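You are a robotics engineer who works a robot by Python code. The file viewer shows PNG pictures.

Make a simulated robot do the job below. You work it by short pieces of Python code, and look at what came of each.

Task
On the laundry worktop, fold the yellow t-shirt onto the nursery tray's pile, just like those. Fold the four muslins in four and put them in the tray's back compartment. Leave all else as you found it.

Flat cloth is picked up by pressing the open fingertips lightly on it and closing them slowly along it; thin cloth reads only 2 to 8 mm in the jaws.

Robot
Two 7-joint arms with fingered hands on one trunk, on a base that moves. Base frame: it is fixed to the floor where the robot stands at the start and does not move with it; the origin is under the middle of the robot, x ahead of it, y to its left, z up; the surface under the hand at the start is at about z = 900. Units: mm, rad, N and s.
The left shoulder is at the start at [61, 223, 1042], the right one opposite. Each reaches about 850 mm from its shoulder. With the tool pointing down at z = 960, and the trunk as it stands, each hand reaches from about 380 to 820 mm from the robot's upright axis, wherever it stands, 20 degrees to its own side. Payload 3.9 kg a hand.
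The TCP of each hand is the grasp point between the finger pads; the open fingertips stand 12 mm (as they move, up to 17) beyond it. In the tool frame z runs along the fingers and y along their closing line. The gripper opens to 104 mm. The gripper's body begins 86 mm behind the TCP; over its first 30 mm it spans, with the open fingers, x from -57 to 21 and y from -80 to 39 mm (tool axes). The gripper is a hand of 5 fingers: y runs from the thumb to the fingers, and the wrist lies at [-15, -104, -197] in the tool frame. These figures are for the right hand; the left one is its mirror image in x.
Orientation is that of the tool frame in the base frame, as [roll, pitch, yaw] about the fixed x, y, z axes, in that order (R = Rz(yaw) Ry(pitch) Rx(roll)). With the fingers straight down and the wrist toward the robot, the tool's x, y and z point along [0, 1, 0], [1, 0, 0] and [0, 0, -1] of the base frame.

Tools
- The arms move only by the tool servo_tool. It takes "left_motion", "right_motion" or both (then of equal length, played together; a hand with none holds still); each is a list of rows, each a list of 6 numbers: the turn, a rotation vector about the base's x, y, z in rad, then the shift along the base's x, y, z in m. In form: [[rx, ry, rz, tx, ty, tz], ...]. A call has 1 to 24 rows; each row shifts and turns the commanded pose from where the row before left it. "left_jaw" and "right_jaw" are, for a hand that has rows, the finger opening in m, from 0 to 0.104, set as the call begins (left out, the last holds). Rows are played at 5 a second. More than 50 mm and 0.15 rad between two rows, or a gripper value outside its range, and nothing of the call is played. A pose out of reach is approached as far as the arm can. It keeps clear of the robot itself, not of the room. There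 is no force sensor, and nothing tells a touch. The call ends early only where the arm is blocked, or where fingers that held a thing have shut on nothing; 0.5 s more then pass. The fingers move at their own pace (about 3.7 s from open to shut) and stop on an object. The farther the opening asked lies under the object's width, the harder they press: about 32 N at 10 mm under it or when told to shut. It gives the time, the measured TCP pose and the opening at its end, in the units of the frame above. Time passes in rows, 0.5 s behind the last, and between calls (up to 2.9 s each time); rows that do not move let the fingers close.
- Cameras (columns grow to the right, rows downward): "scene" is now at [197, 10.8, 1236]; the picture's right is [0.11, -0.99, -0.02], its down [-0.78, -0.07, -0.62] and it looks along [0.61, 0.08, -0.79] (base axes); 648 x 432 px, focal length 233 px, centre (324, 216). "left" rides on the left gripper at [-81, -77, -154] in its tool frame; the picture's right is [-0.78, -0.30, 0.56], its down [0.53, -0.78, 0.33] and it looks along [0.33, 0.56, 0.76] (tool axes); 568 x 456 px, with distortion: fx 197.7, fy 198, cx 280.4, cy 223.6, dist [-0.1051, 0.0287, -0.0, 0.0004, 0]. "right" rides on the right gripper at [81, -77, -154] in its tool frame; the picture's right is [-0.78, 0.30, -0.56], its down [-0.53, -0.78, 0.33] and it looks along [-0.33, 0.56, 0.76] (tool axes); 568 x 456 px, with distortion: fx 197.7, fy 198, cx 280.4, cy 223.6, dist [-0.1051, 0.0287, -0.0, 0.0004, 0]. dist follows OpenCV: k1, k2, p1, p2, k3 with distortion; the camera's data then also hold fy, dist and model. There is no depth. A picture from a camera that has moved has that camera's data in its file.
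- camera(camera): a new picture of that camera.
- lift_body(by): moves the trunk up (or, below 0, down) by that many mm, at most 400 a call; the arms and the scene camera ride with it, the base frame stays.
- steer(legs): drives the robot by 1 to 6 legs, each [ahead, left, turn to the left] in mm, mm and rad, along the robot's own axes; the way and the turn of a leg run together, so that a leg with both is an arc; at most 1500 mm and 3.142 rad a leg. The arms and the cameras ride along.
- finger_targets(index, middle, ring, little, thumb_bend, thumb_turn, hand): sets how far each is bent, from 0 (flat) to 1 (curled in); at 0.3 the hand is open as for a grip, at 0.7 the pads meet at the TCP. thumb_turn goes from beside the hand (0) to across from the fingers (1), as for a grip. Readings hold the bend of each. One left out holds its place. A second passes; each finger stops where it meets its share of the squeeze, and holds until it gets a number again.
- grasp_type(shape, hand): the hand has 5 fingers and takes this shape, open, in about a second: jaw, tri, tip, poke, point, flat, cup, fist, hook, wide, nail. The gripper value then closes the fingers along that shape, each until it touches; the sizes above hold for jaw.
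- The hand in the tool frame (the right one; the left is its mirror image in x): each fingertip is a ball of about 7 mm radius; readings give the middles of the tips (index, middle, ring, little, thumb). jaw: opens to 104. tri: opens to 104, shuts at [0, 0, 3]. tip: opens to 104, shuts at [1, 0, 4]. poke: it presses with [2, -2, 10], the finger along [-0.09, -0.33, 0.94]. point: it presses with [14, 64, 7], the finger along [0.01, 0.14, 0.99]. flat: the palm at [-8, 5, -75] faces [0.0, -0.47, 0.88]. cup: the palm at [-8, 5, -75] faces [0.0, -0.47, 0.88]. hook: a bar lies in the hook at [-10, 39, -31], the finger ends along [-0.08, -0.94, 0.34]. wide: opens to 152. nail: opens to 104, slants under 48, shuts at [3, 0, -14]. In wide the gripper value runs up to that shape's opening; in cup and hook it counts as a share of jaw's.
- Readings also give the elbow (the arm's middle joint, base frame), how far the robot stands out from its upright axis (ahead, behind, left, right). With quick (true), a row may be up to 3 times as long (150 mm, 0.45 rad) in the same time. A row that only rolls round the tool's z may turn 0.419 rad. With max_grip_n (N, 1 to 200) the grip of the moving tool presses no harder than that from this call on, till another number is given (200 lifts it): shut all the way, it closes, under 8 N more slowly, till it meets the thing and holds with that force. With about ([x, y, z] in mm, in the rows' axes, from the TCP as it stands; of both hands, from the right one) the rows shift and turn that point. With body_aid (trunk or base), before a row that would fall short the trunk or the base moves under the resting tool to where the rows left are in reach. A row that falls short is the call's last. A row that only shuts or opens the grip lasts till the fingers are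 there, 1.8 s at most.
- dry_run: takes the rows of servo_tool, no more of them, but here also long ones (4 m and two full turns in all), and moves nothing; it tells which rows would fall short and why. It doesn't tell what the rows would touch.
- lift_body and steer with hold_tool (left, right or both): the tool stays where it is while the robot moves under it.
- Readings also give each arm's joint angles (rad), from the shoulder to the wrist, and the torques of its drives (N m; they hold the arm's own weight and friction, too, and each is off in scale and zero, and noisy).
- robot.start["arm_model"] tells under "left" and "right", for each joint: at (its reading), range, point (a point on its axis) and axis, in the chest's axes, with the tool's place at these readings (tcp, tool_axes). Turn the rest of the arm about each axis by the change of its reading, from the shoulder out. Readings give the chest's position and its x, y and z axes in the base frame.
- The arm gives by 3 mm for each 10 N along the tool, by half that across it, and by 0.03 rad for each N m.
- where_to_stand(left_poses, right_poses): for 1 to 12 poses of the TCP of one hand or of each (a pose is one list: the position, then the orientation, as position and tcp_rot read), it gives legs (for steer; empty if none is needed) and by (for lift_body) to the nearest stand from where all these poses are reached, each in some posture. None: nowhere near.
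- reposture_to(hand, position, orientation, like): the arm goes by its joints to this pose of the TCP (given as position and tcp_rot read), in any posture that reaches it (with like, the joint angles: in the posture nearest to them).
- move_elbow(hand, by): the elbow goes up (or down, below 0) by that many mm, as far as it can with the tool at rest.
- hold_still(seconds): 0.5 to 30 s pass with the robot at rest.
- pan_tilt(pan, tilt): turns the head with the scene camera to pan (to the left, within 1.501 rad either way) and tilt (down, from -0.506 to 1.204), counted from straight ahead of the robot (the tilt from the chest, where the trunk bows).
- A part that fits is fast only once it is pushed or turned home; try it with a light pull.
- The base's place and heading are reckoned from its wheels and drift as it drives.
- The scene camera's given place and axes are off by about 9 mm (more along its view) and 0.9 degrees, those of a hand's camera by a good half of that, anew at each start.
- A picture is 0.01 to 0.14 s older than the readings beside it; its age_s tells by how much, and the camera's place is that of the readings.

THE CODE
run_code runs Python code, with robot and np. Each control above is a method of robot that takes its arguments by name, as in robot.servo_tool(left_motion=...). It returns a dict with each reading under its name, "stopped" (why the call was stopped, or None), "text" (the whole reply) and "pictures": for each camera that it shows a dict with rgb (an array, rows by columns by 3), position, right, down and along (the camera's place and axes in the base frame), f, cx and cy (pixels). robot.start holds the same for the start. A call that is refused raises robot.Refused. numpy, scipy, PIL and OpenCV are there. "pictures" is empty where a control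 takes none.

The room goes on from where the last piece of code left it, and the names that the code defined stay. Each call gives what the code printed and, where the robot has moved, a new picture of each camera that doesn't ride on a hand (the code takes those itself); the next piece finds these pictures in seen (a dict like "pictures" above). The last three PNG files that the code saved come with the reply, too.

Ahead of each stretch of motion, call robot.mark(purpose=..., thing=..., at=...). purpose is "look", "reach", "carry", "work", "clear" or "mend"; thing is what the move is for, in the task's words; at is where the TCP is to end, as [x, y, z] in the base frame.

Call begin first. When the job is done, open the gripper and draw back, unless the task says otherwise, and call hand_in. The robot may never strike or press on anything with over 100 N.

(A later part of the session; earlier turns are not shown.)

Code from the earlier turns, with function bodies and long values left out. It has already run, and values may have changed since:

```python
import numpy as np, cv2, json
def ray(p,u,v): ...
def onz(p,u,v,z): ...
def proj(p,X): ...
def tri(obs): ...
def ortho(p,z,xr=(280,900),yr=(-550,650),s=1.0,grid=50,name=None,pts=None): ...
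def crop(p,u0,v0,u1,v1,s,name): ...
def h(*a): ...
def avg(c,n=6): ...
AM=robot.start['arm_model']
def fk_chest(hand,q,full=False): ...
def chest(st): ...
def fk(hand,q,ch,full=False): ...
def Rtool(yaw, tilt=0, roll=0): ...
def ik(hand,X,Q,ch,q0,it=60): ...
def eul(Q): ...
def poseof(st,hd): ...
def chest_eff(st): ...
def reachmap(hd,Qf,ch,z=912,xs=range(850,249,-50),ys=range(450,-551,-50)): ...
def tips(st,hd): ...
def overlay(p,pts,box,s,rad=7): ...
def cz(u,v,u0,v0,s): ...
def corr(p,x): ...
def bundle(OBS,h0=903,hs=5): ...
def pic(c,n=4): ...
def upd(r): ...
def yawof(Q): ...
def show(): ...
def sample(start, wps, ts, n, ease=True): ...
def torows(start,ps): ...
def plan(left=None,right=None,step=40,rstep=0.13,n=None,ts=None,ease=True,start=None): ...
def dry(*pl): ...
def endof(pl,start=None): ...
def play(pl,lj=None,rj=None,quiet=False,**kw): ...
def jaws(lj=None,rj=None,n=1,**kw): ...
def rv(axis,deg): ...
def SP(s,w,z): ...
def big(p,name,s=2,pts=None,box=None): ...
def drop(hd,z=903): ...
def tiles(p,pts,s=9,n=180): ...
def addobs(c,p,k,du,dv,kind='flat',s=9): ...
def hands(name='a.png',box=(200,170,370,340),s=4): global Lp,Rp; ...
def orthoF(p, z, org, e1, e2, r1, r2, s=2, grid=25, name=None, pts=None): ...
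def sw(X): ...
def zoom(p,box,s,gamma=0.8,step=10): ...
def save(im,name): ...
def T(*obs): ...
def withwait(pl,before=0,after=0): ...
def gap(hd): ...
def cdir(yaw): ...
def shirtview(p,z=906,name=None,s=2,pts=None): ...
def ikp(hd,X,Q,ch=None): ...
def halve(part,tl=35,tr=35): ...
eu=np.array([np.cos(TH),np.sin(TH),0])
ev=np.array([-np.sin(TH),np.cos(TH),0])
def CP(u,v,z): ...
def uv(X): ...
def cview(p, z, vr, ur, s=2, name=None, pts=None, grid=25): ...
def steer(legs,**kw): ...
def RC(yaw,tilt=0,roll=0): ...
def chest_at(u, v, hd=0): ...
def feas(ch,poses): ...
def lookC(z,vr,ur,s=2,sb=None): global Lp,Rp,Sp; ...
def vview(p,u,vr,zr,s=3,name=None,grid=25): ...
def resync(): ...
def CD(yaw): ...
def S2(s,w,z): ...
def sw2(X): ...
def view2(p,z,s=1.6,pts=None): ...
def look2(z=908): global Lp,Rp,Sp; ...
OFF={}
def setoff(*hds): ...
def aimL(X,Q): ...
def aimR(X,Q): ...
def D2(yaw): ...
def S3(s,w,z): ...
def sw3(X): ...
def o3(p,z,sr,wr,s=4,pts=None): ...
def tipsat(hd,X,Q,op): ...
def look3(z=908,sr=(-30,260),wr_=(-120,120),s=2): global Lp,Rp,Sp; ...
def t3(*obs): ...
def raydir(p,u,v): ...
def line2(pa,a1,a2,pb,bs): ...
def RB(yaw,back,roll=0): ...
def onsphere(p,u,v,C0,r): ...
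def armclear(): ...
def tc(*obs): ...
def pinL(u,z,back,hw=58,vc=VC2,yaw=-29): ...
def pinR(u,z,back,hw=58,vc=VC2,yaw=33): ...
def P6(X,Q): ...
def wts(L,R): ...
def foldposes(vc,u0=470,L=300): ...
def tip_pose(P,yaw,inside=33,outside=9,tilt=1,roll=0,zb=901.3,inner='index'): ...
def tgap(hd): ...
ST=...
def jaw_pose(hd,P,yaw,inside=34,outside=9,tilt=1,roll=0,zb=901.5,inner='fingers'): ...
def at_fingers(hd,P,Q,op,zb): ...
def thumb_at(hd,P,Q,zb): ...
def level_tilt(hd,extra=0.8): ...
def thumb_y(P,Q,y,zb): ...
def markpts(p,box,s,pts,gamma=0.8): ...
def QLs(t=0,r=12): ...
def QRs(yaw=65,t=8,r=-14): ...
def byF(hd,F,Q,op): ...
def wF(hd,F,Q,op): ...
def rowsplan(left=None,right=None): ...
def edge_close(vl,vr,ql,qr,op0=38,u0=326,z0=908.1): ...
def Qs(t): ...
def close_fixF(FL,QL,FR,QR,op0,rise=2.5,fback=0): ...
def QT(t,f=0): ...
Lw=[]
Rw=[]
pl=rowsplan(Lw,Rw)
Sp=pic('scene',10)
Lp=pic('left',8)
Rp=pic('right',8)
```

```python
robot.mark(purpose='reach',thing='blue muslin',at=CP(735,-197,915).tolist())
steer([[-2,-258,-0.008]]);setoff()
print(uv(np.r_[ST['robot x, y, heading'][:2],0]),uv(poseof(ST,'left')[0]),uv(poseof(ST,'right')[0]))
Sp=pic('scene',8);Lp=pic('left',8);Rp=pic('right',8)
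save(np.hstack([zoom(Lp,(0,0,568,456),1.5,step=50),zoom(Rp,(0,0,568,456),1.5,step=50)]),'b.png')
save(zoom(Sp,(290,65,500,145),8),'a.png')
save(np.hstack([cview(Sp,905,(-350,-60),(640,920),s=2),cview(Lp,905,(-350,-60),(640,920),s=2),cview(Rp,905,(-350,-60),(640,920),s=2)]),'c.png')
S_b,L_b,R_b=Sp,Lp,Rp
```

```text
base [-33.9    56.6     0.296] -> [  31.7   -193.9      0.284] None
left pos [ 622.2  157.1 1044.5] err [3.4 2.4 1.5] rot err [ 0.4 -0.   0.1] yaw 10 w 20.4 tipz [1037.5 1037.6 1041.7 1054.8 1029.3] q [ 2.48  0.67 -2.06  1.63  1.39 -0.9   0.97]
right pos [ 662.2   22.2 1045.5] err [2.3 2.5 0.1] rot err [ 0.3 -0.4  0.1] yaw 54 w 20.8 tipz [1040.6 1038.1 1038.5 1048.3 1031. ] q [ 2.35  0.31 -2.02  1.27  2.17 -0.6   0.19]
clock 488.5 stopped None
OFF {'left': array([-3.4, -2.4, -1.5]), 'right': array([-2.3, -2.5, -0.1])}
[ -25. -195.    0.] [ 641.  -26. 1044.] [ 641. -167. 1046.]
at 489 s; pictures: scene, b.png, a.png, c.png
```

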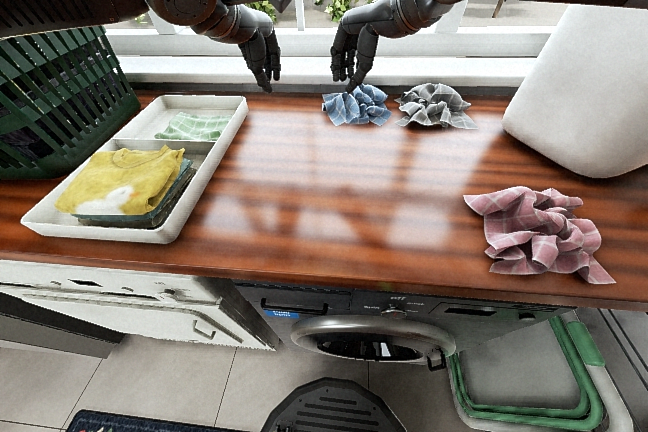

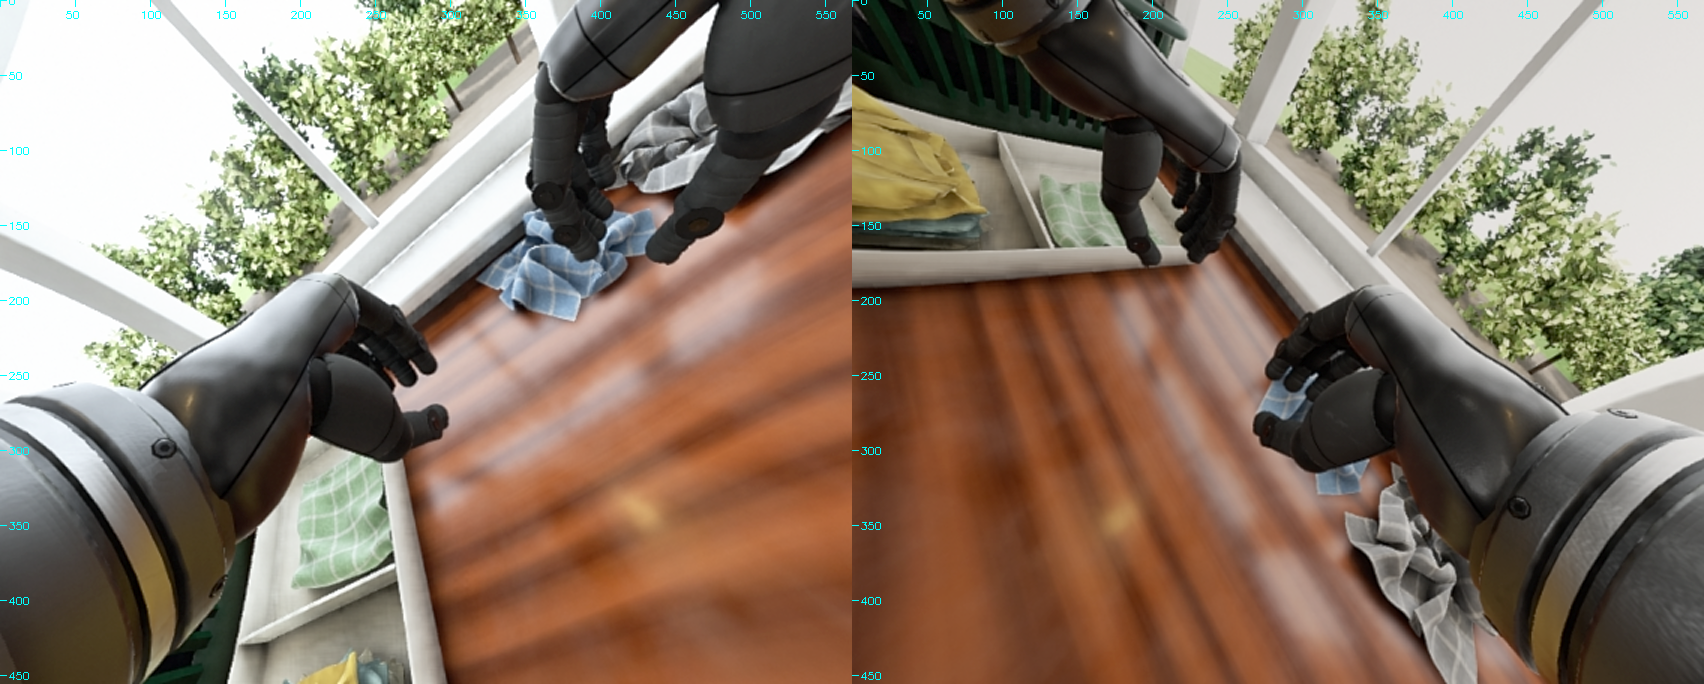

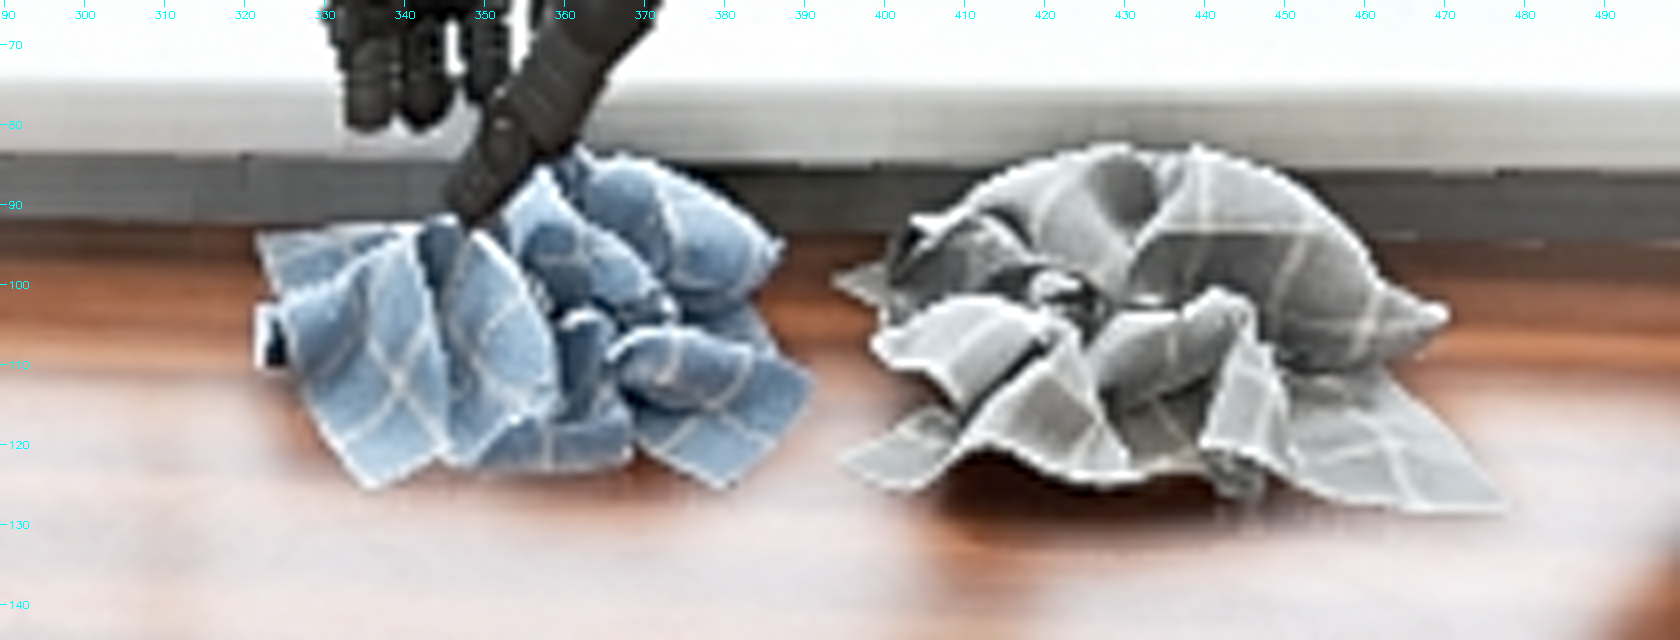

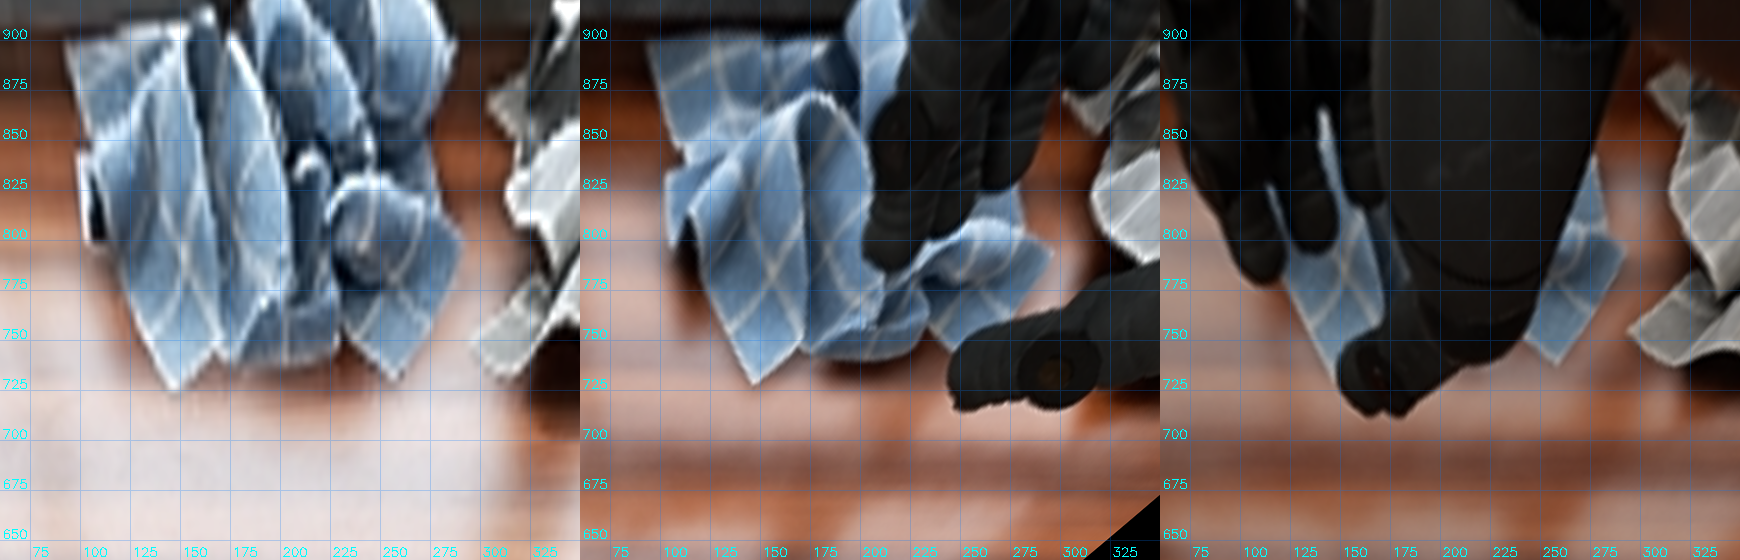

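```python
print(tc((S_b,335.5,125.5),(L_b,383.5,213.5)),uv(onz(L_b,383.5,213.5,902)))
ch=chest_at(-25,-195,-0.2)
for op in (38,60,80):
  for yaw,tilt,roll in [(26,-3,5),(30,-2,2),(22,-2,8),(30,-1,0)]:
    QL=RC(-yaw,tilt,-roll);QR=RC(yaw,tilt,roll)
    XL=byF('left',(758,-146,907),QL,op);XR=byF('right',(761,-259,907),QR,op)
    a=tipsat('left',XL,QL,op);b=tipsat('right',XR,QR,op)
    print(op,yaw,tilt,roll,feas(ch,[('left',XL,QL),('right',XR,QR)]),'cams',round(np.linalg.norm(a['cam']-b['cam'])),{k:round(x[2],1) for k,x in b.items()})
```

```text
([726.0, -147.0, 905.0], array([1., 1.])) [ 729. -148.  902.]
38 26 -3 5 0.6 0.5 cams 72 {'index': np.float64(907.9), 'middle': np.float64(906.1), 'ring': np.float64(908.6), 'little': np.float64(921.7), 'thumb': np.float64(911.1), 'cam': np.float64(1076.6)}
38 30 -2 2 0.6 0.6 cams 76 {'index': np.float64(907.5), 'middle': np.float64(906.5), 'ring': np.float64(909.9), 'little': np.float64(923.9), 'thumb': np.float64(910.1), 'cam': np.float64(1071.1)}
38 22 -2 8 0.7 0.6 cams 74 {'index': np.float64(908.3), 'middle': np.float64(905.6), 'ring': np.float64(907.3), 'little': np.float64(919.6), 'thumb': np.float64(910.3), 'cam': np.float64(1078.3)}
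38 30 -1 0 0.7 0.7 cams 69 {'index': np.float64(907.2), 'middle': np.float64(906.8), 'ring': np.float64(910.8), 'little': np.float64(925.3), 'thumb': np.float64(909.1), 'cam': np.float64(1066.6)}
60 26 -3 5 0.7 0.7 cams 82 {'index': np.float64(908.1), 'middle': np.float64(906.1), 'ring': np.float64(908.5), 'little': np.float64(923.2), 'thumb': np.float64(912.5), 'cam': np.float64(1077.2)}
60 30 -2 2 0.7 0.7 cams 87 {'index': np.float64(907.7), 'middle': np.float64(906.5), 'ring': np.float64(909.9), 'little': np.float64(925.4), 'thumb': np.float64(911.1), 'cam': np.float64(1071.5)}
60 22 -2 8 0.8 0.7 cams 83 {'index': np.float64(908.6), 'middle': np.float64(905.6), 'ring': np.float64(907.2), 'little': np.float64(921.1), 'thumb': np.float64(911.3), 'cam': np.float64(1078.7)}
60 30 -1 0 0.8 0.8 cams 80 {'index': np.float64(907.4), 'middle': np.float64(906.8), 'ring': np.float64(910.8), 'little': np.float64(926.8), 'thumb': np.float64(909.7), 'cam': np.float64(1066.8)}
80 26 -3 5 0.8 0.8 cams 91 {'index': np.float64(908.3), 'middle': np.float64(906.1), 'ring': np.float64(908.5), 'little': np.float64(924.6), 'thumb': np.float64(913.7), 'cam': np.float64(1077.7)}
80 30 -2 2 0.8 0.8 cams 97 {'index': np.float64(907.9), 'middle': np.float64(906.5), 'ring': np.float64(909.9), 'little': np.float64(926.8), 'thumb': np.float64(912.0), 'cam': np.float64(1071.8)}
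80 22 -2 8 0.9 0.8 cams 90 {'index': np.float64(908.7), 'middle': np.float64(905.6), 'ring': np.float64(907.2), 'little': np.float64(922.4), 'thumb': np.float64(912.2), 'cam': np.float64(1079.1)}
80 30 -1 0 0.9 0.9 cams 90 {'index': np.float64(907.6), 'middle': np.float64(906.8), 'ring': np.float64(910.8), 'little': np.float64(928.2), 'thumb': np.float64(910.2), 'cam': np.float64(1066.9)}
at 489 s; pictures: none, as the robot has not moved
```

```python
op=38;QL=RC(-28,-2,-3);QR=RC(28,-2,3)
pl=plan(left=[wF('left',(720,-115,985),QL,op),wF('left',(748,-144,945),QL,op)],right=[wF('right',(725,-245,985),QR,op),wF('right',(752,-258,945),QR,op)],step=32)
if dry(pl):
    play(pl,lj=op,rj=op);setoff()
    Sp=pic('scene',8);Lp=pic('left',8);Rp=pic('right',8)
    save(np.hstack([zoom(Lp,(180,110,460,360),3,step=20),zoom(Rp,(110,110,390,360),3,step=20)]),'b.png')
    save(np.hstack([cview(Lp,902,(-330,-80),(680,900),s=3),cview(Rp,902,(-330,-80),(680,900),s=3)]),'c.png')
    for hd in ('left','right'): print([uv(x) for x in tips(ST,hd)])
```

```text
DRY 7 rows: every row is in reach
left pos [733.1  80.2 950. ] err [4.2 5.3 1.7] rot err [0.1 0.3 0.4] yaw -11 w 37.6 tipz [938.4 937.5 940.3 952.5 941.6] q [ 2.03  0.18 -1.79  0.7   1.9  -1.05  0.03]
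right pos [778.  -52.3 951.5] err [6.  0.5 1.8] rot err [ 0.1 -0.1  0. ] yaw 45 w 38.4 tipz [939.6 938.4 941.9 953.7 942.4] q [ 2.1   0.13 -2.07  0.63  2.22 -0.97 -0.08]
clock 490.4 stopped None
OFF {'left': array([-4.2, -5.3, -1.7]), 'right': array([-6. , -0.5, -1.8])}
[array([ 746., -149.,  945.]), array([ 754., -134.,  944.]), array([ 763., -120.,  947.]), array([ 772., -106.,  959.]), array([ 702., -118.,  949.])]
[array([ 750., -253.,  947.]), array([ 759., -268.,  945.]), array([ 768., -284.,  949.]), array([ 776., -296.,  961.]), array([ 707., -284.,  949.])]
at 490 s; pictures: scene, b.png, c.png
```

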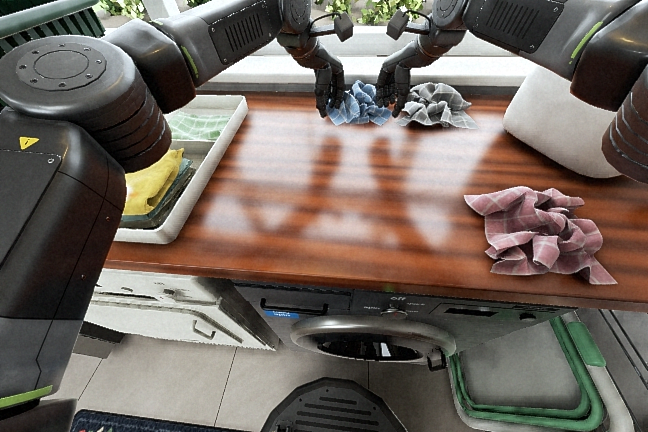

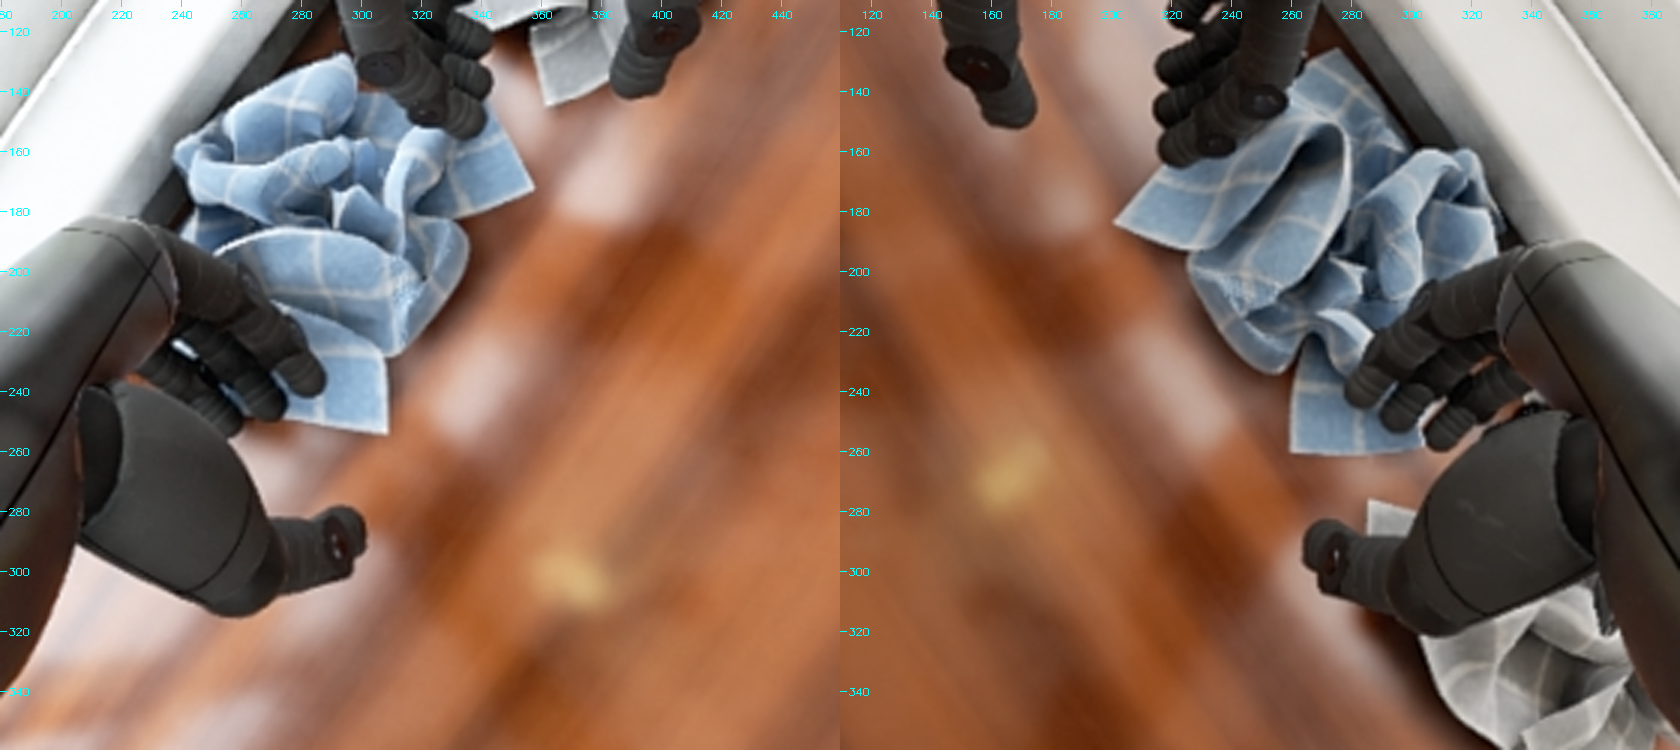

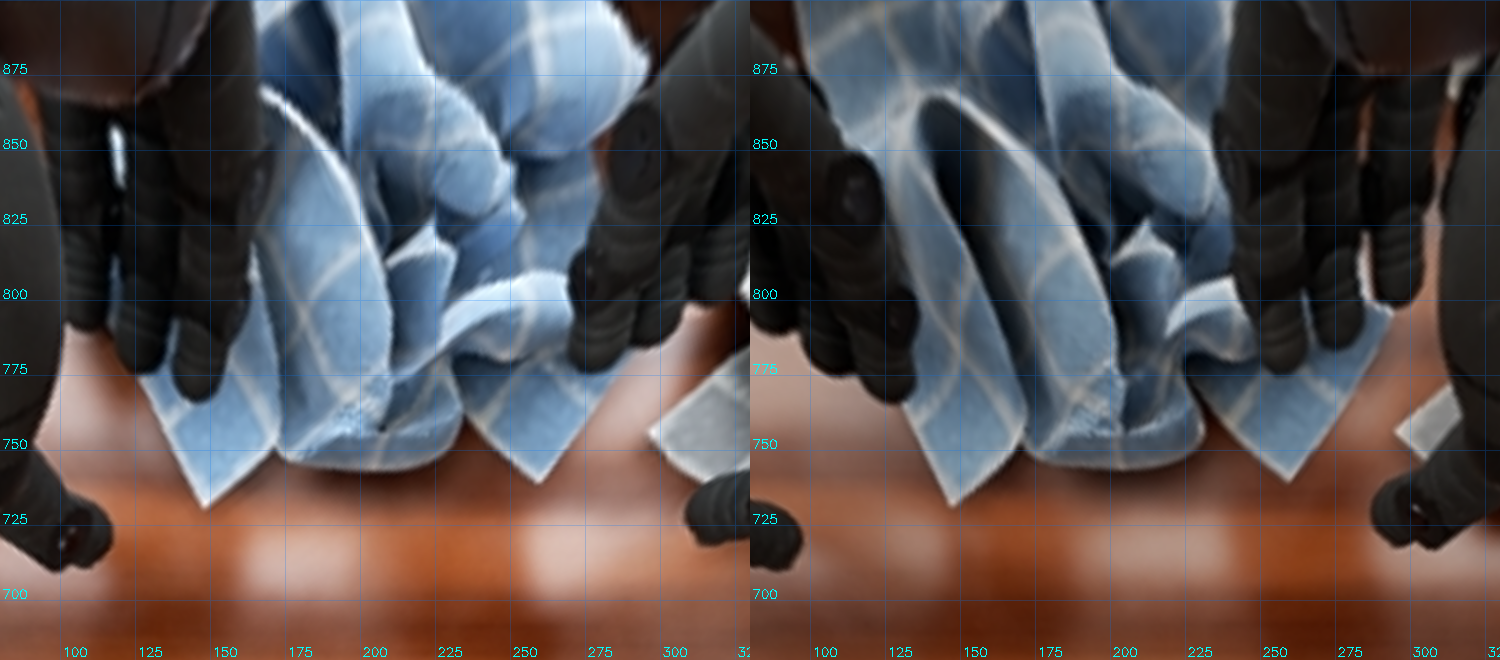

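```python
def ikbest(hd,X,Q,ch):
    best=None
    for q0 in (AM[hd]['at'],ST[hd+'_joint angles'],[1.9,0.5,-1.6,1.5,1.5,-0.9,0.3],[1.2,0.3,-0.8,1.5,1.0,-1.0,0.0],[2.3,0.3,-2.2,1.6,1.2,-0.6,1.0]):
        q,e=ik(hd,X,Q,ch,q0,60)
        if e<1.5: return q
    return None
def fe(ch,hd,X,Q):
    q=ikbest(hd,X,Q,ch); return ' x ' if q is None else '%.1f'%q[3]
for ub in (-56,-90):
  ch=chest_at(ub,0,0)
  for hd,u,yaws in (('left',350,(30,45,60,75)),('right',608,(45,60,75))):
    for yaw in yaws:
        print(ub,hd,yaw,' | '.join(' '.join(fe(ch,hd,CP(u,v,z),RC(yaw,t)) for v in (-150,-75,0,75,150,225)) for z,t in ((1207,10),(1052,10),(922,18))))
```

```text
-56 left 30 0.9 1.3 1.5 1.7 1.8 1.9 | 1.4 1.7 2.0 2.1 2.3 2.4 |  x  1.9 2.1 2.4  x   x 
-56 left 45  x   x   x   x   x   x  |  x  1.6 1.8 2.0 2.2 2.3 |  x  1.7 2.0 2.2 2.4  x 
-56 left 60  x   x   x   x   x   x  |  x  1.4 1.7 1.9 2.1 2.2 |  x   x  1.8 2.1 2.3 2.4
-56 left 75  x   x   x   x   x   x  |  x   x  1.5 1.8 2.0 2.1 |  x   x  1.6 1.9 2.1 2.3
-56 right 45 0.8 0.8 0.6 0.3  x   x  | 1.3 1.3 1.2 1.1 0.9  x  | 1.5 1.6 1.5 1.4 1.2 1.0
-56 right 60 0.4 0.4 0.1  x   x   x  | 1.1 1.1 1.1 0.9 0.7  x  | 1.4 1.4 1.3 1.2 1.1 0.8
-56 right 75  x   x   x   x   x   x  | 0.8 0.9 0.8 0.6  x   x  | 1.1 1.1 1.1 1.0 0.8 0.4
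-90 left 30  x  1.2 1.5 1.6 1.8 1.8 | 1.3 1.6 1.9 2.1 2.2 2.3 |  x  1.8 2.1 2.3 2.5  x 
-90 left 45  x  1.0 1.3 1.5 1.7  x  |  x  1.5 1.7 2.0 2.1 2.2 |  x  1.6 1.9 2.1 2.3 2.4
-90 left 60  x   x   x   x   x   x  |  x  1.3 1.6 1.8 2.0 2.1 |  x   x  1.7 2.0 2.2 2.3
-90 left 75  x   x   x   x   x   x  |  x   x  1.4 1.7 1.9 2.0 |  x   x  1.6 1.8 2.0 2.2
-90 right 45 0.3 0.3  x   x   x   x  | 1.1 1.1 1.0 0.9 0.5  x  | 1.4 1.4 1.3 1.2 1.0 0.7
-90 right 60  x   x   x   x   x   x  | 0.9 0.9 0.8 0.6  x   x  | 1.1 1.2 1.1 1.0 0.8 0.4
-90 right 75  x   x   x   x   x   x  | 0.5 0.5 0.4  x   x   x  | 0.8 0.9 0.9 0.7 0.4  x
at 490 s; pictures: none, as the robot has not moved
```

```python
def QD(y,t=-2,r=3): return RC(-y,t,-r),RC(y,t,r)
QL,QR=QD(28)
p1=plan(left=[wF('left',(755,-151,918),QL,op),wF('left',(755,-151,907),QL,op)],right=[wF('right',(763,-257,918),QR,op),wF('right',(763,-257,907),QR,op)],n=5,ts=[0.55,1])
a,b=QD(34);c,d=QD(42)
p2=plan(left=[wF('left',(710,-122,907),a,op),wF('left',(640,-72,907),c,op)],right=[wF('right',(715,-250,907),b,op),wF('right',(642,-262,907),d,op)],step=16,start=endof(p1))
if dry(p1,p2):
    play(p1);setoff()
    for hd in ('left','right'): print(np.round([[x@eu,x@ev,x[2]] for x in tips(ST,hd)],1).tolist(),ST[hd+'_bend'])
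    Lp=pic('left');Rp=pic('right')
    save(np.hstack([zoom(Lp,(180,110,460,360),3,step=20),zoom(Rp,(110,110,390,360),3,step=20)]),'b.png')
```

```text
DRY 16 rows: every row is in reach
left pos [740.8  71.4 913.3] err [4.  4.1 3.1] rot err [ 0.4 -0.1  0.2] yaw -11 w 38.0 tipz [901.8 901.  903.9 916.2 904.7] q [ 1.99  0.16 -1.85  0.69  1.92 -0.97  0.03]
right pos [782.8 -45.  913.1] err [4.3 1.7 3. ] rot err [ 0.1 -0.4  0.1] yaw 45 w 38.8 tipz [901.3 902.3 903.6 915.5 903.9] q [ 2.03  0.11 -2.05  0.61  2.19 -0.92 -0.09]
clock 492.3 stopped None
OFF {'left': array([-4. , -4.1, -3.1]), 'right': array([-4.3, -1.7, -3. ])}
[[750.7, -159.5, 908.8], [757.9, -143.8, 908.0], [767.5, -130.3, 910.9], [777.0, -116.5, 923.2], [707.1, -128.7, 911.7]] [0.56, 0.56, 0.55, 0.56, 0.55, 1.0]
[[757.1, -247.6, 908.3], [766.0, -262.0, 909.3], [774.2, -278.1, 910.6], [782.3, -290.4, 922.5], [713.8, -278.0, 910.9]] [0.55, 0.56, 0.56, 0.56, 0.55, 1.0]
at 492 s; pictures: scene, b.png
```

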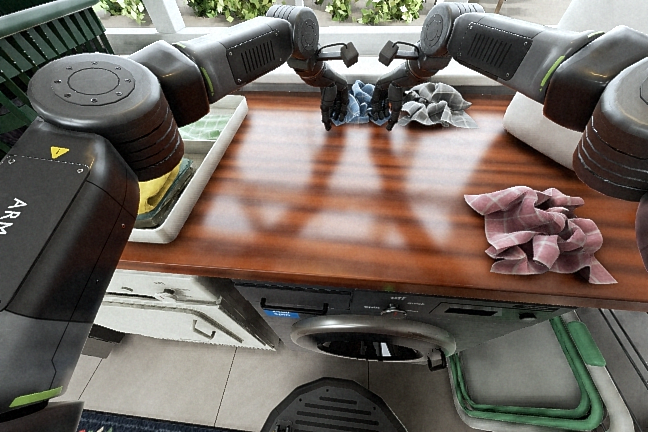

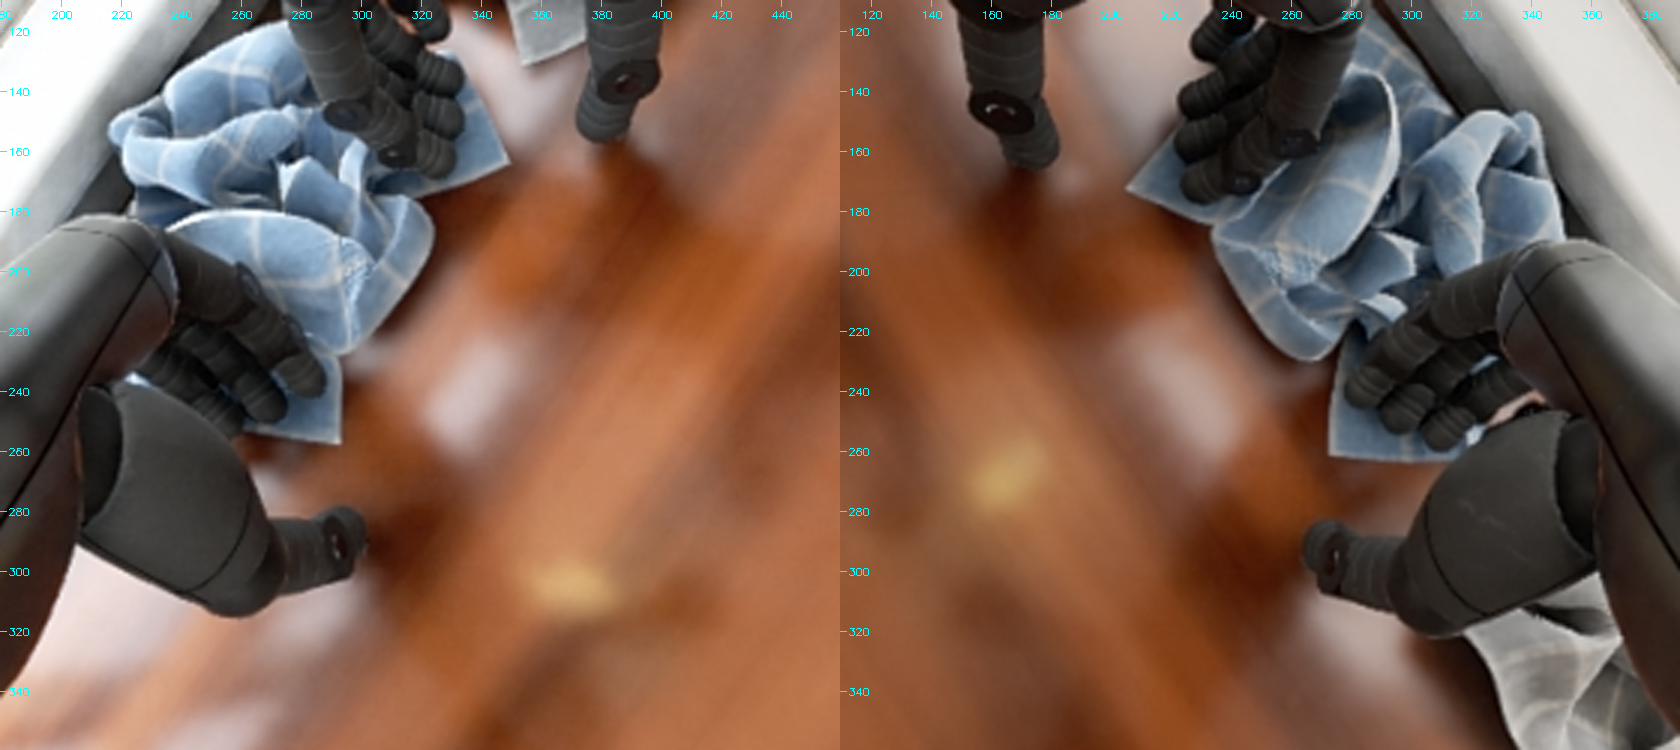

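```python
OFF['left']=np.array([-4.2,-5.3,-1.7]);OFF['right']=np.array([-6.,-0.5,-1.8])
robot.mark(purpose='work',thing='blue muslin',at=CP(310,-150,913).tolist())
play(p2)
def ptips():
    for hd in ('left','right'): print(hd,np.round([[x@eu,x@ev,x[2]] for x in tips(ST,hd)],1).tolist())
def look(box=None,z=902,s=2,vr=(-400,20),ur=(560,900)):
    global Sp,Lp,Rp
    Sp=pic('scene');Lp=pic('left');Rp=pic('right')
    save(np.hstack([zoom(Lp,(120,60,480,380),2.3,step=20),zoom(Rp,(90,60,450,380),2.3,step=20)]),'b.png')
    save(np.hstack([cview(Lp,z,vr,ur,s=s),cview(Rp,z,vr,ur,s=s)]),'c.png')
ptips();look()
```

```text
left pos [608.9 118.6 913.4] err [3.3 2.  3.2] rot err [ 0.2 -0.9  0.1] yaw -25 w 38.4 tipz [902.2 901.2 904.4 916.8 904.5] q [ 2.08  0.66 -1.84  1.43  1.87 -0.91 -0.01]
right pos [671.3 -86.3 913.3] err [2.8 4.  3.2] rot err [ 0.5 -0.7  0.2] yaw 59 w 38.8 tipz [901.7 901.2 904.1 916.  903.9] q [ 2.19  0.48 -2.04  1.38  2.01 -0.78  0.04]
clock 495.0 stopped None
left [[632.8, -81.1, 909.2], [643.8, -68.3, 908.2], [656.1, -56.9, 911.4], [668.6, -45.7, 923.8], [597.9, -40.7, 911.5]]
right [[633.6, -251.4, 908.7], [645.9, -263.7, 908.2], [657.6, -276.8, 911.1], [668.3, -286.7, 923.0], [599.0, -291.4, 910.9]]
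at 495 s; pictures: scene, b.png, c.png
```

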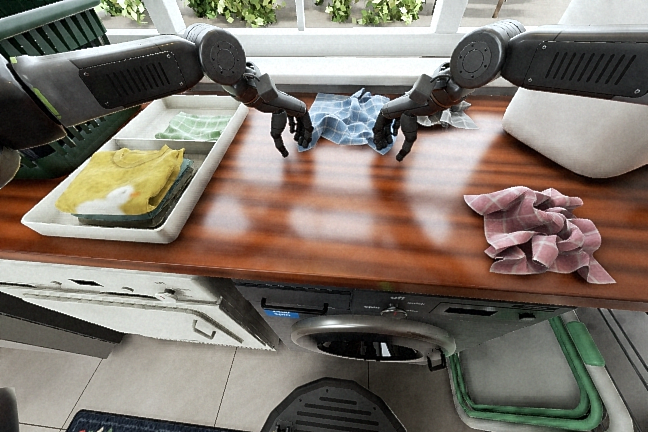

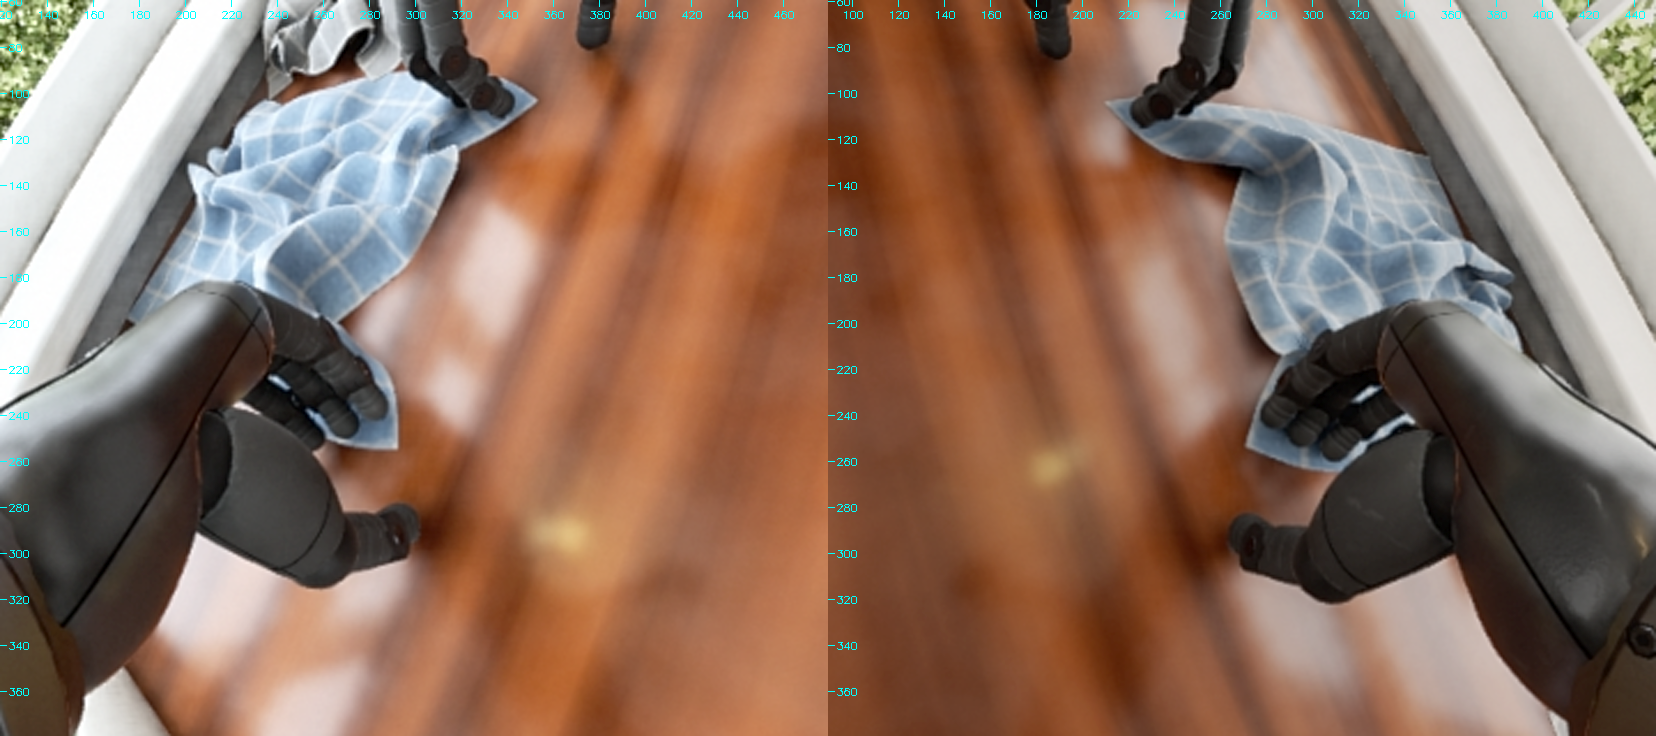

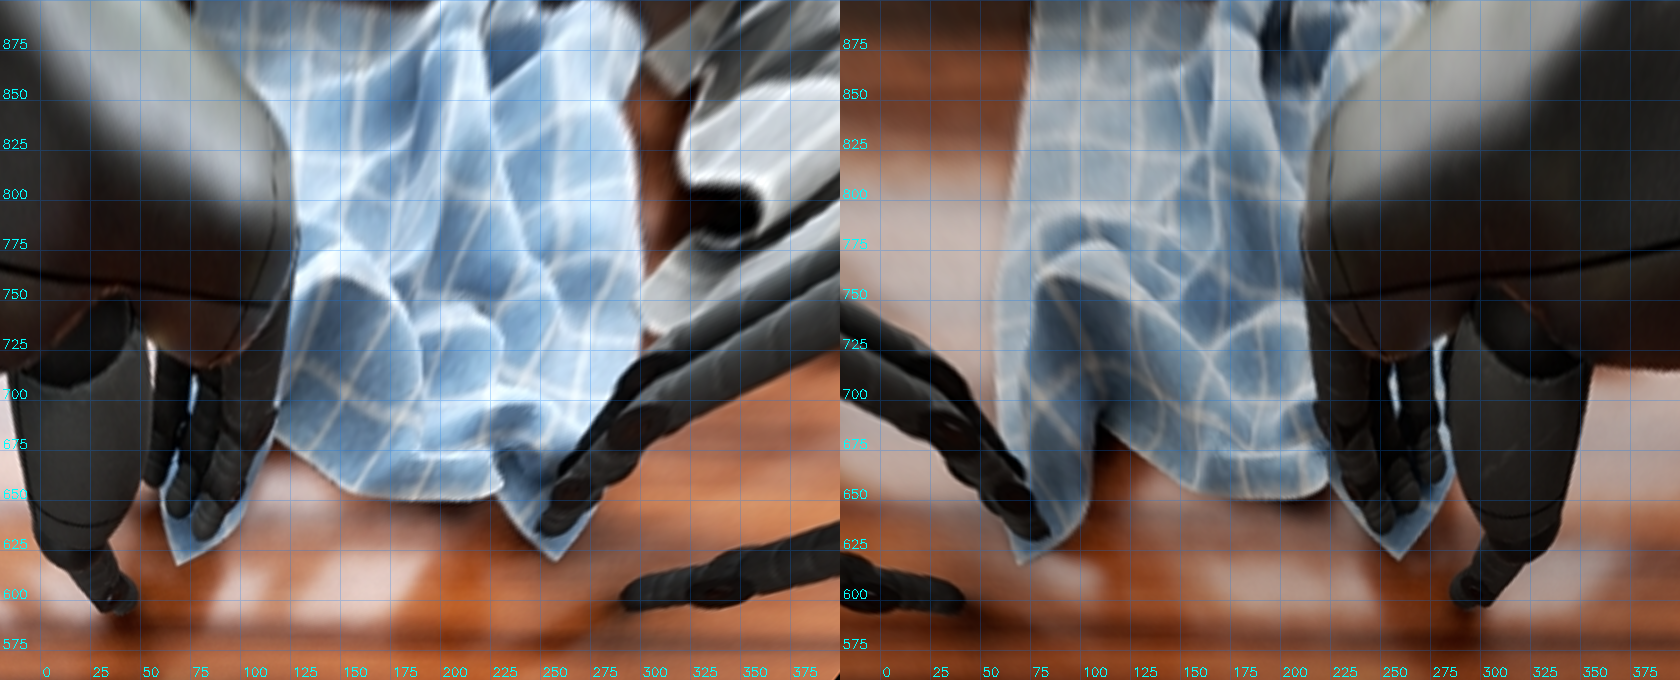

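```python
c,d=QD(42)
pl=plan(left=[wF('left',(565,-32,907),c,op),wF('left',(466,-20,907),c,op)],right=[wF('right',(567,-273,907),d,op),wF('right',(466,-276,907),d,op)],step=18)
if dry(pl):
    play(pl);ptips();look(vr=(-360,60),ur=(400,800))
```

```text
DRY 13 rows: every row is in reach
left pos [428.2 119.9 912.7] err [4.2 2.9 2.6] rot err [ 0.4 -1.   0.2] yaw -25 w 38.8 tipz [901.4 902.1 903.8 916.3 903.8] q [ 2.26  1.14 -1.89  2.14  1.67 -0.96  0.3 ]
right pos [ 507.3 -150.5  913. ] err [3.5 3.1 3. ] rot err [ 0.8 -0.8  0.3] yaw 59 w 39.2 tipz [901.5 901.1 904.  915.9 903.4] q [ 2.49  0.75 -2.18  2.14  1.64 -0.68  0.63]
clock 498.0 stopped None
left [[459.9, -28.5, 908.4], [470.7, -16.4, 909.1], [483.3, -4.3, 910.8], [495.7, 6.9, 923.3], [425.0, 11.9, 910.8]]
right [[458.1, -266.3, 908.5], [470.4, -278.6, 908.1], [482.1, -291.7, 911.0], [492.8, -301.6, 922.9], [423.5, -306.4, 910.4]]
at 498 s; pictures: scene, b.png, c.png
```

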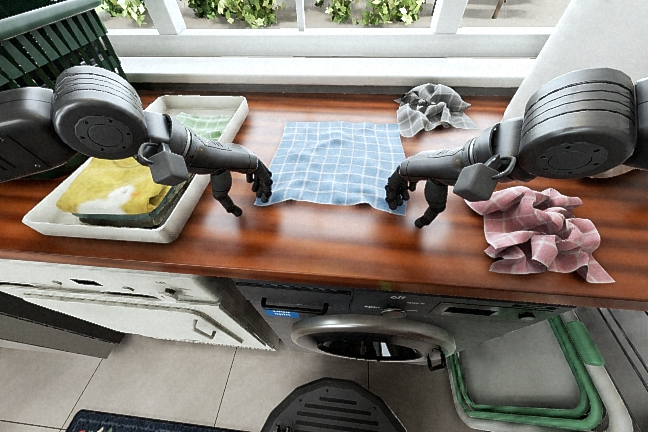

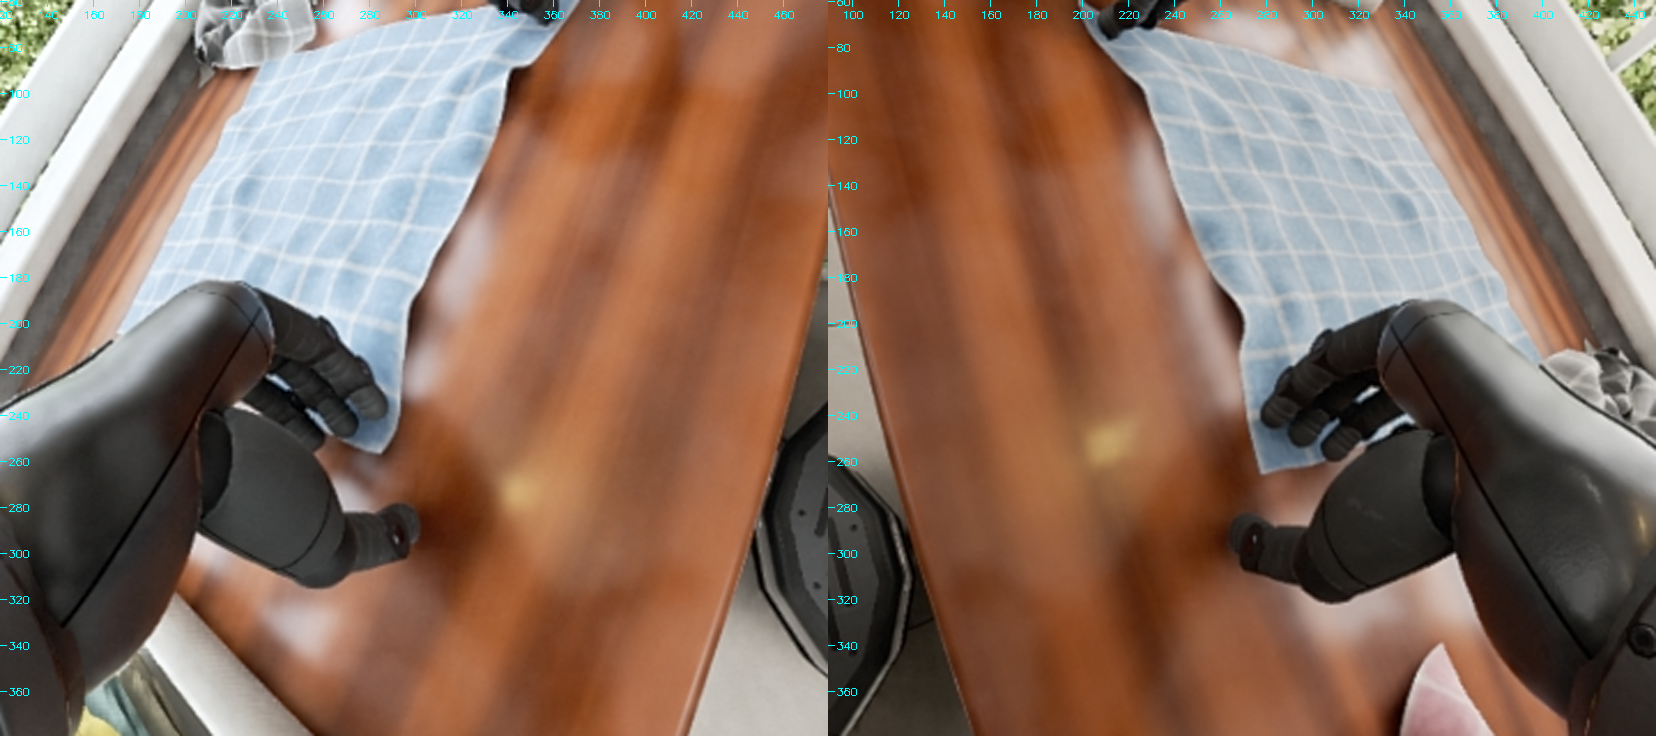

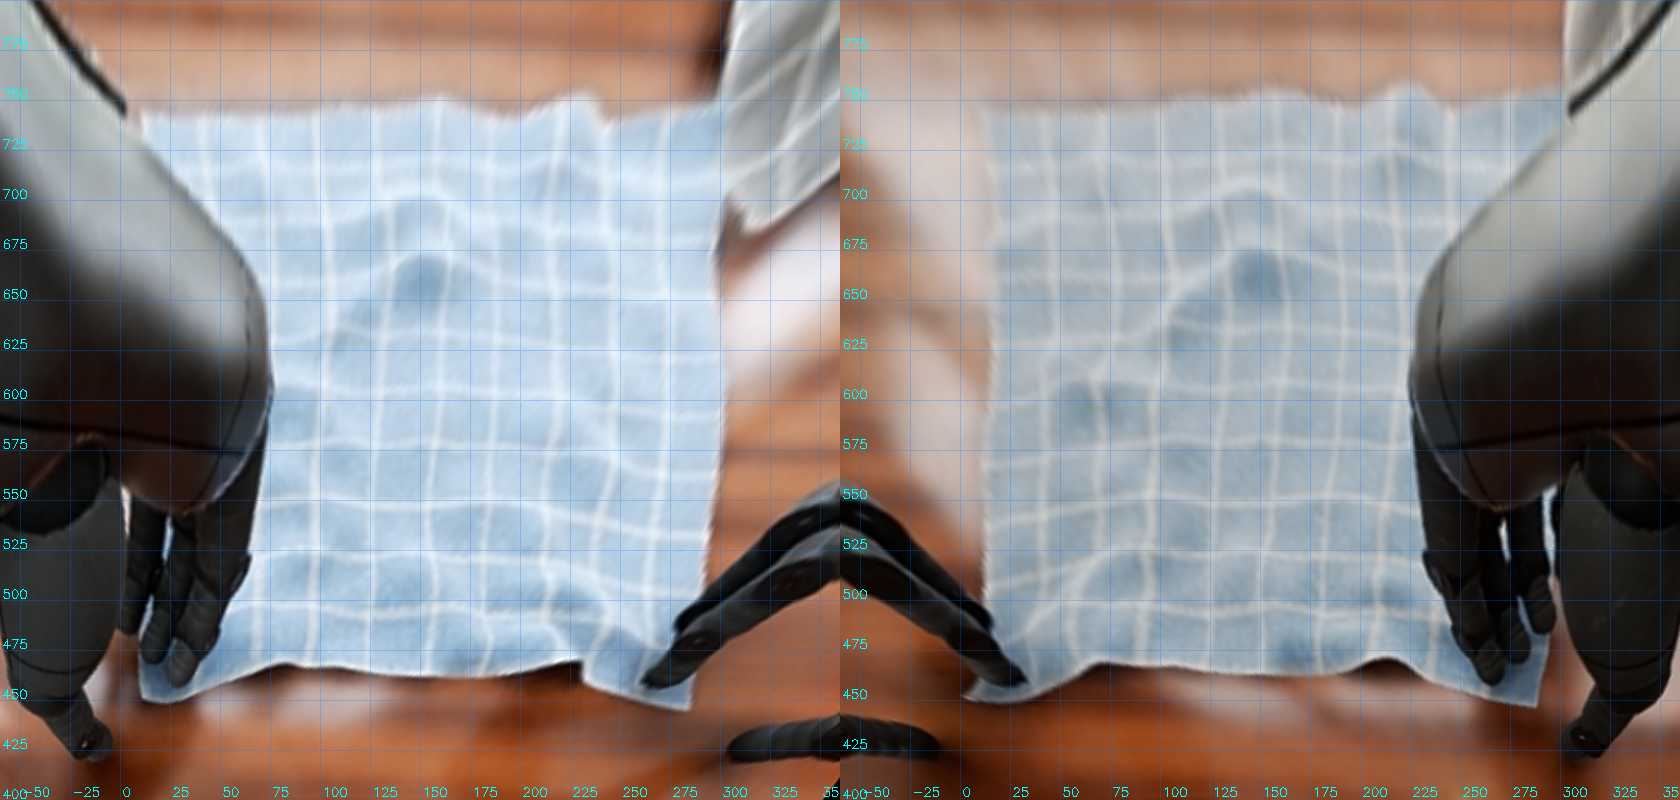

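```python
print(tc((Lp,285.5,256),(Rp,205,72)) , uv(onz(Lp,285.5,256,902)),uv(onz(Rp,277,265,902)))
c,d=QD(42,-2,1.5)
pl=rowsplan([wF('left',F,c,op) for F in [(466,-20,914),(471,-25,915),(474,-27,912),(474,-27,907.1)]],[wF('right',F,d,op) for F in [(466,-276,914),(469,-272,915),(471,-269,912),(471,-269,907.1)]])
play(pl);ptips();look(vr=(-360,60),ur=(400,800))
```

```text
([458.0, -12.0, 892.0], array([1., 1.])) [451. -12. 902.] [ 446. -287.  902.]
left pos [437.  114.8 912.8] err [3.4 2.4 2.6] rot err [ 0.2 -0.6  0.1] yaw -25 w 39.2 tipz [901.3 902.3 904.4 917.1 904. ] q [ 2.27  1.1  -1.91  2.13  1.64 -0.95  0.33]
right pos [ 509.1 -142.6  912.5] err [2.6 2.9 2.4] rot err [ 0.5 -0.8 -0.1] yaw 58 w 39.2 tipz [900.7 901.6 904.1 916.4 903.1] q [ 2.49  0.71 -2.18  2.13  1.6  -0.69  0.69]
clock 499.2 stopped None
left [[467.0, -35.8, 908.3], [477.7, -23.7, 909.3], [490.3, -11.7, 911.4], [502.5, -0.7, 924.1], [432.0, 4.5, 911.0]]
right [[462.3, -259.5, 907.7], [474.4, -273.4, 908.6], [486.1, -285.0, 911.1], [496.5, -294.7, 923.4], [427.4, -299.3, 910.1]]
at 499 s; pictures: scene, b.png, c.png
```

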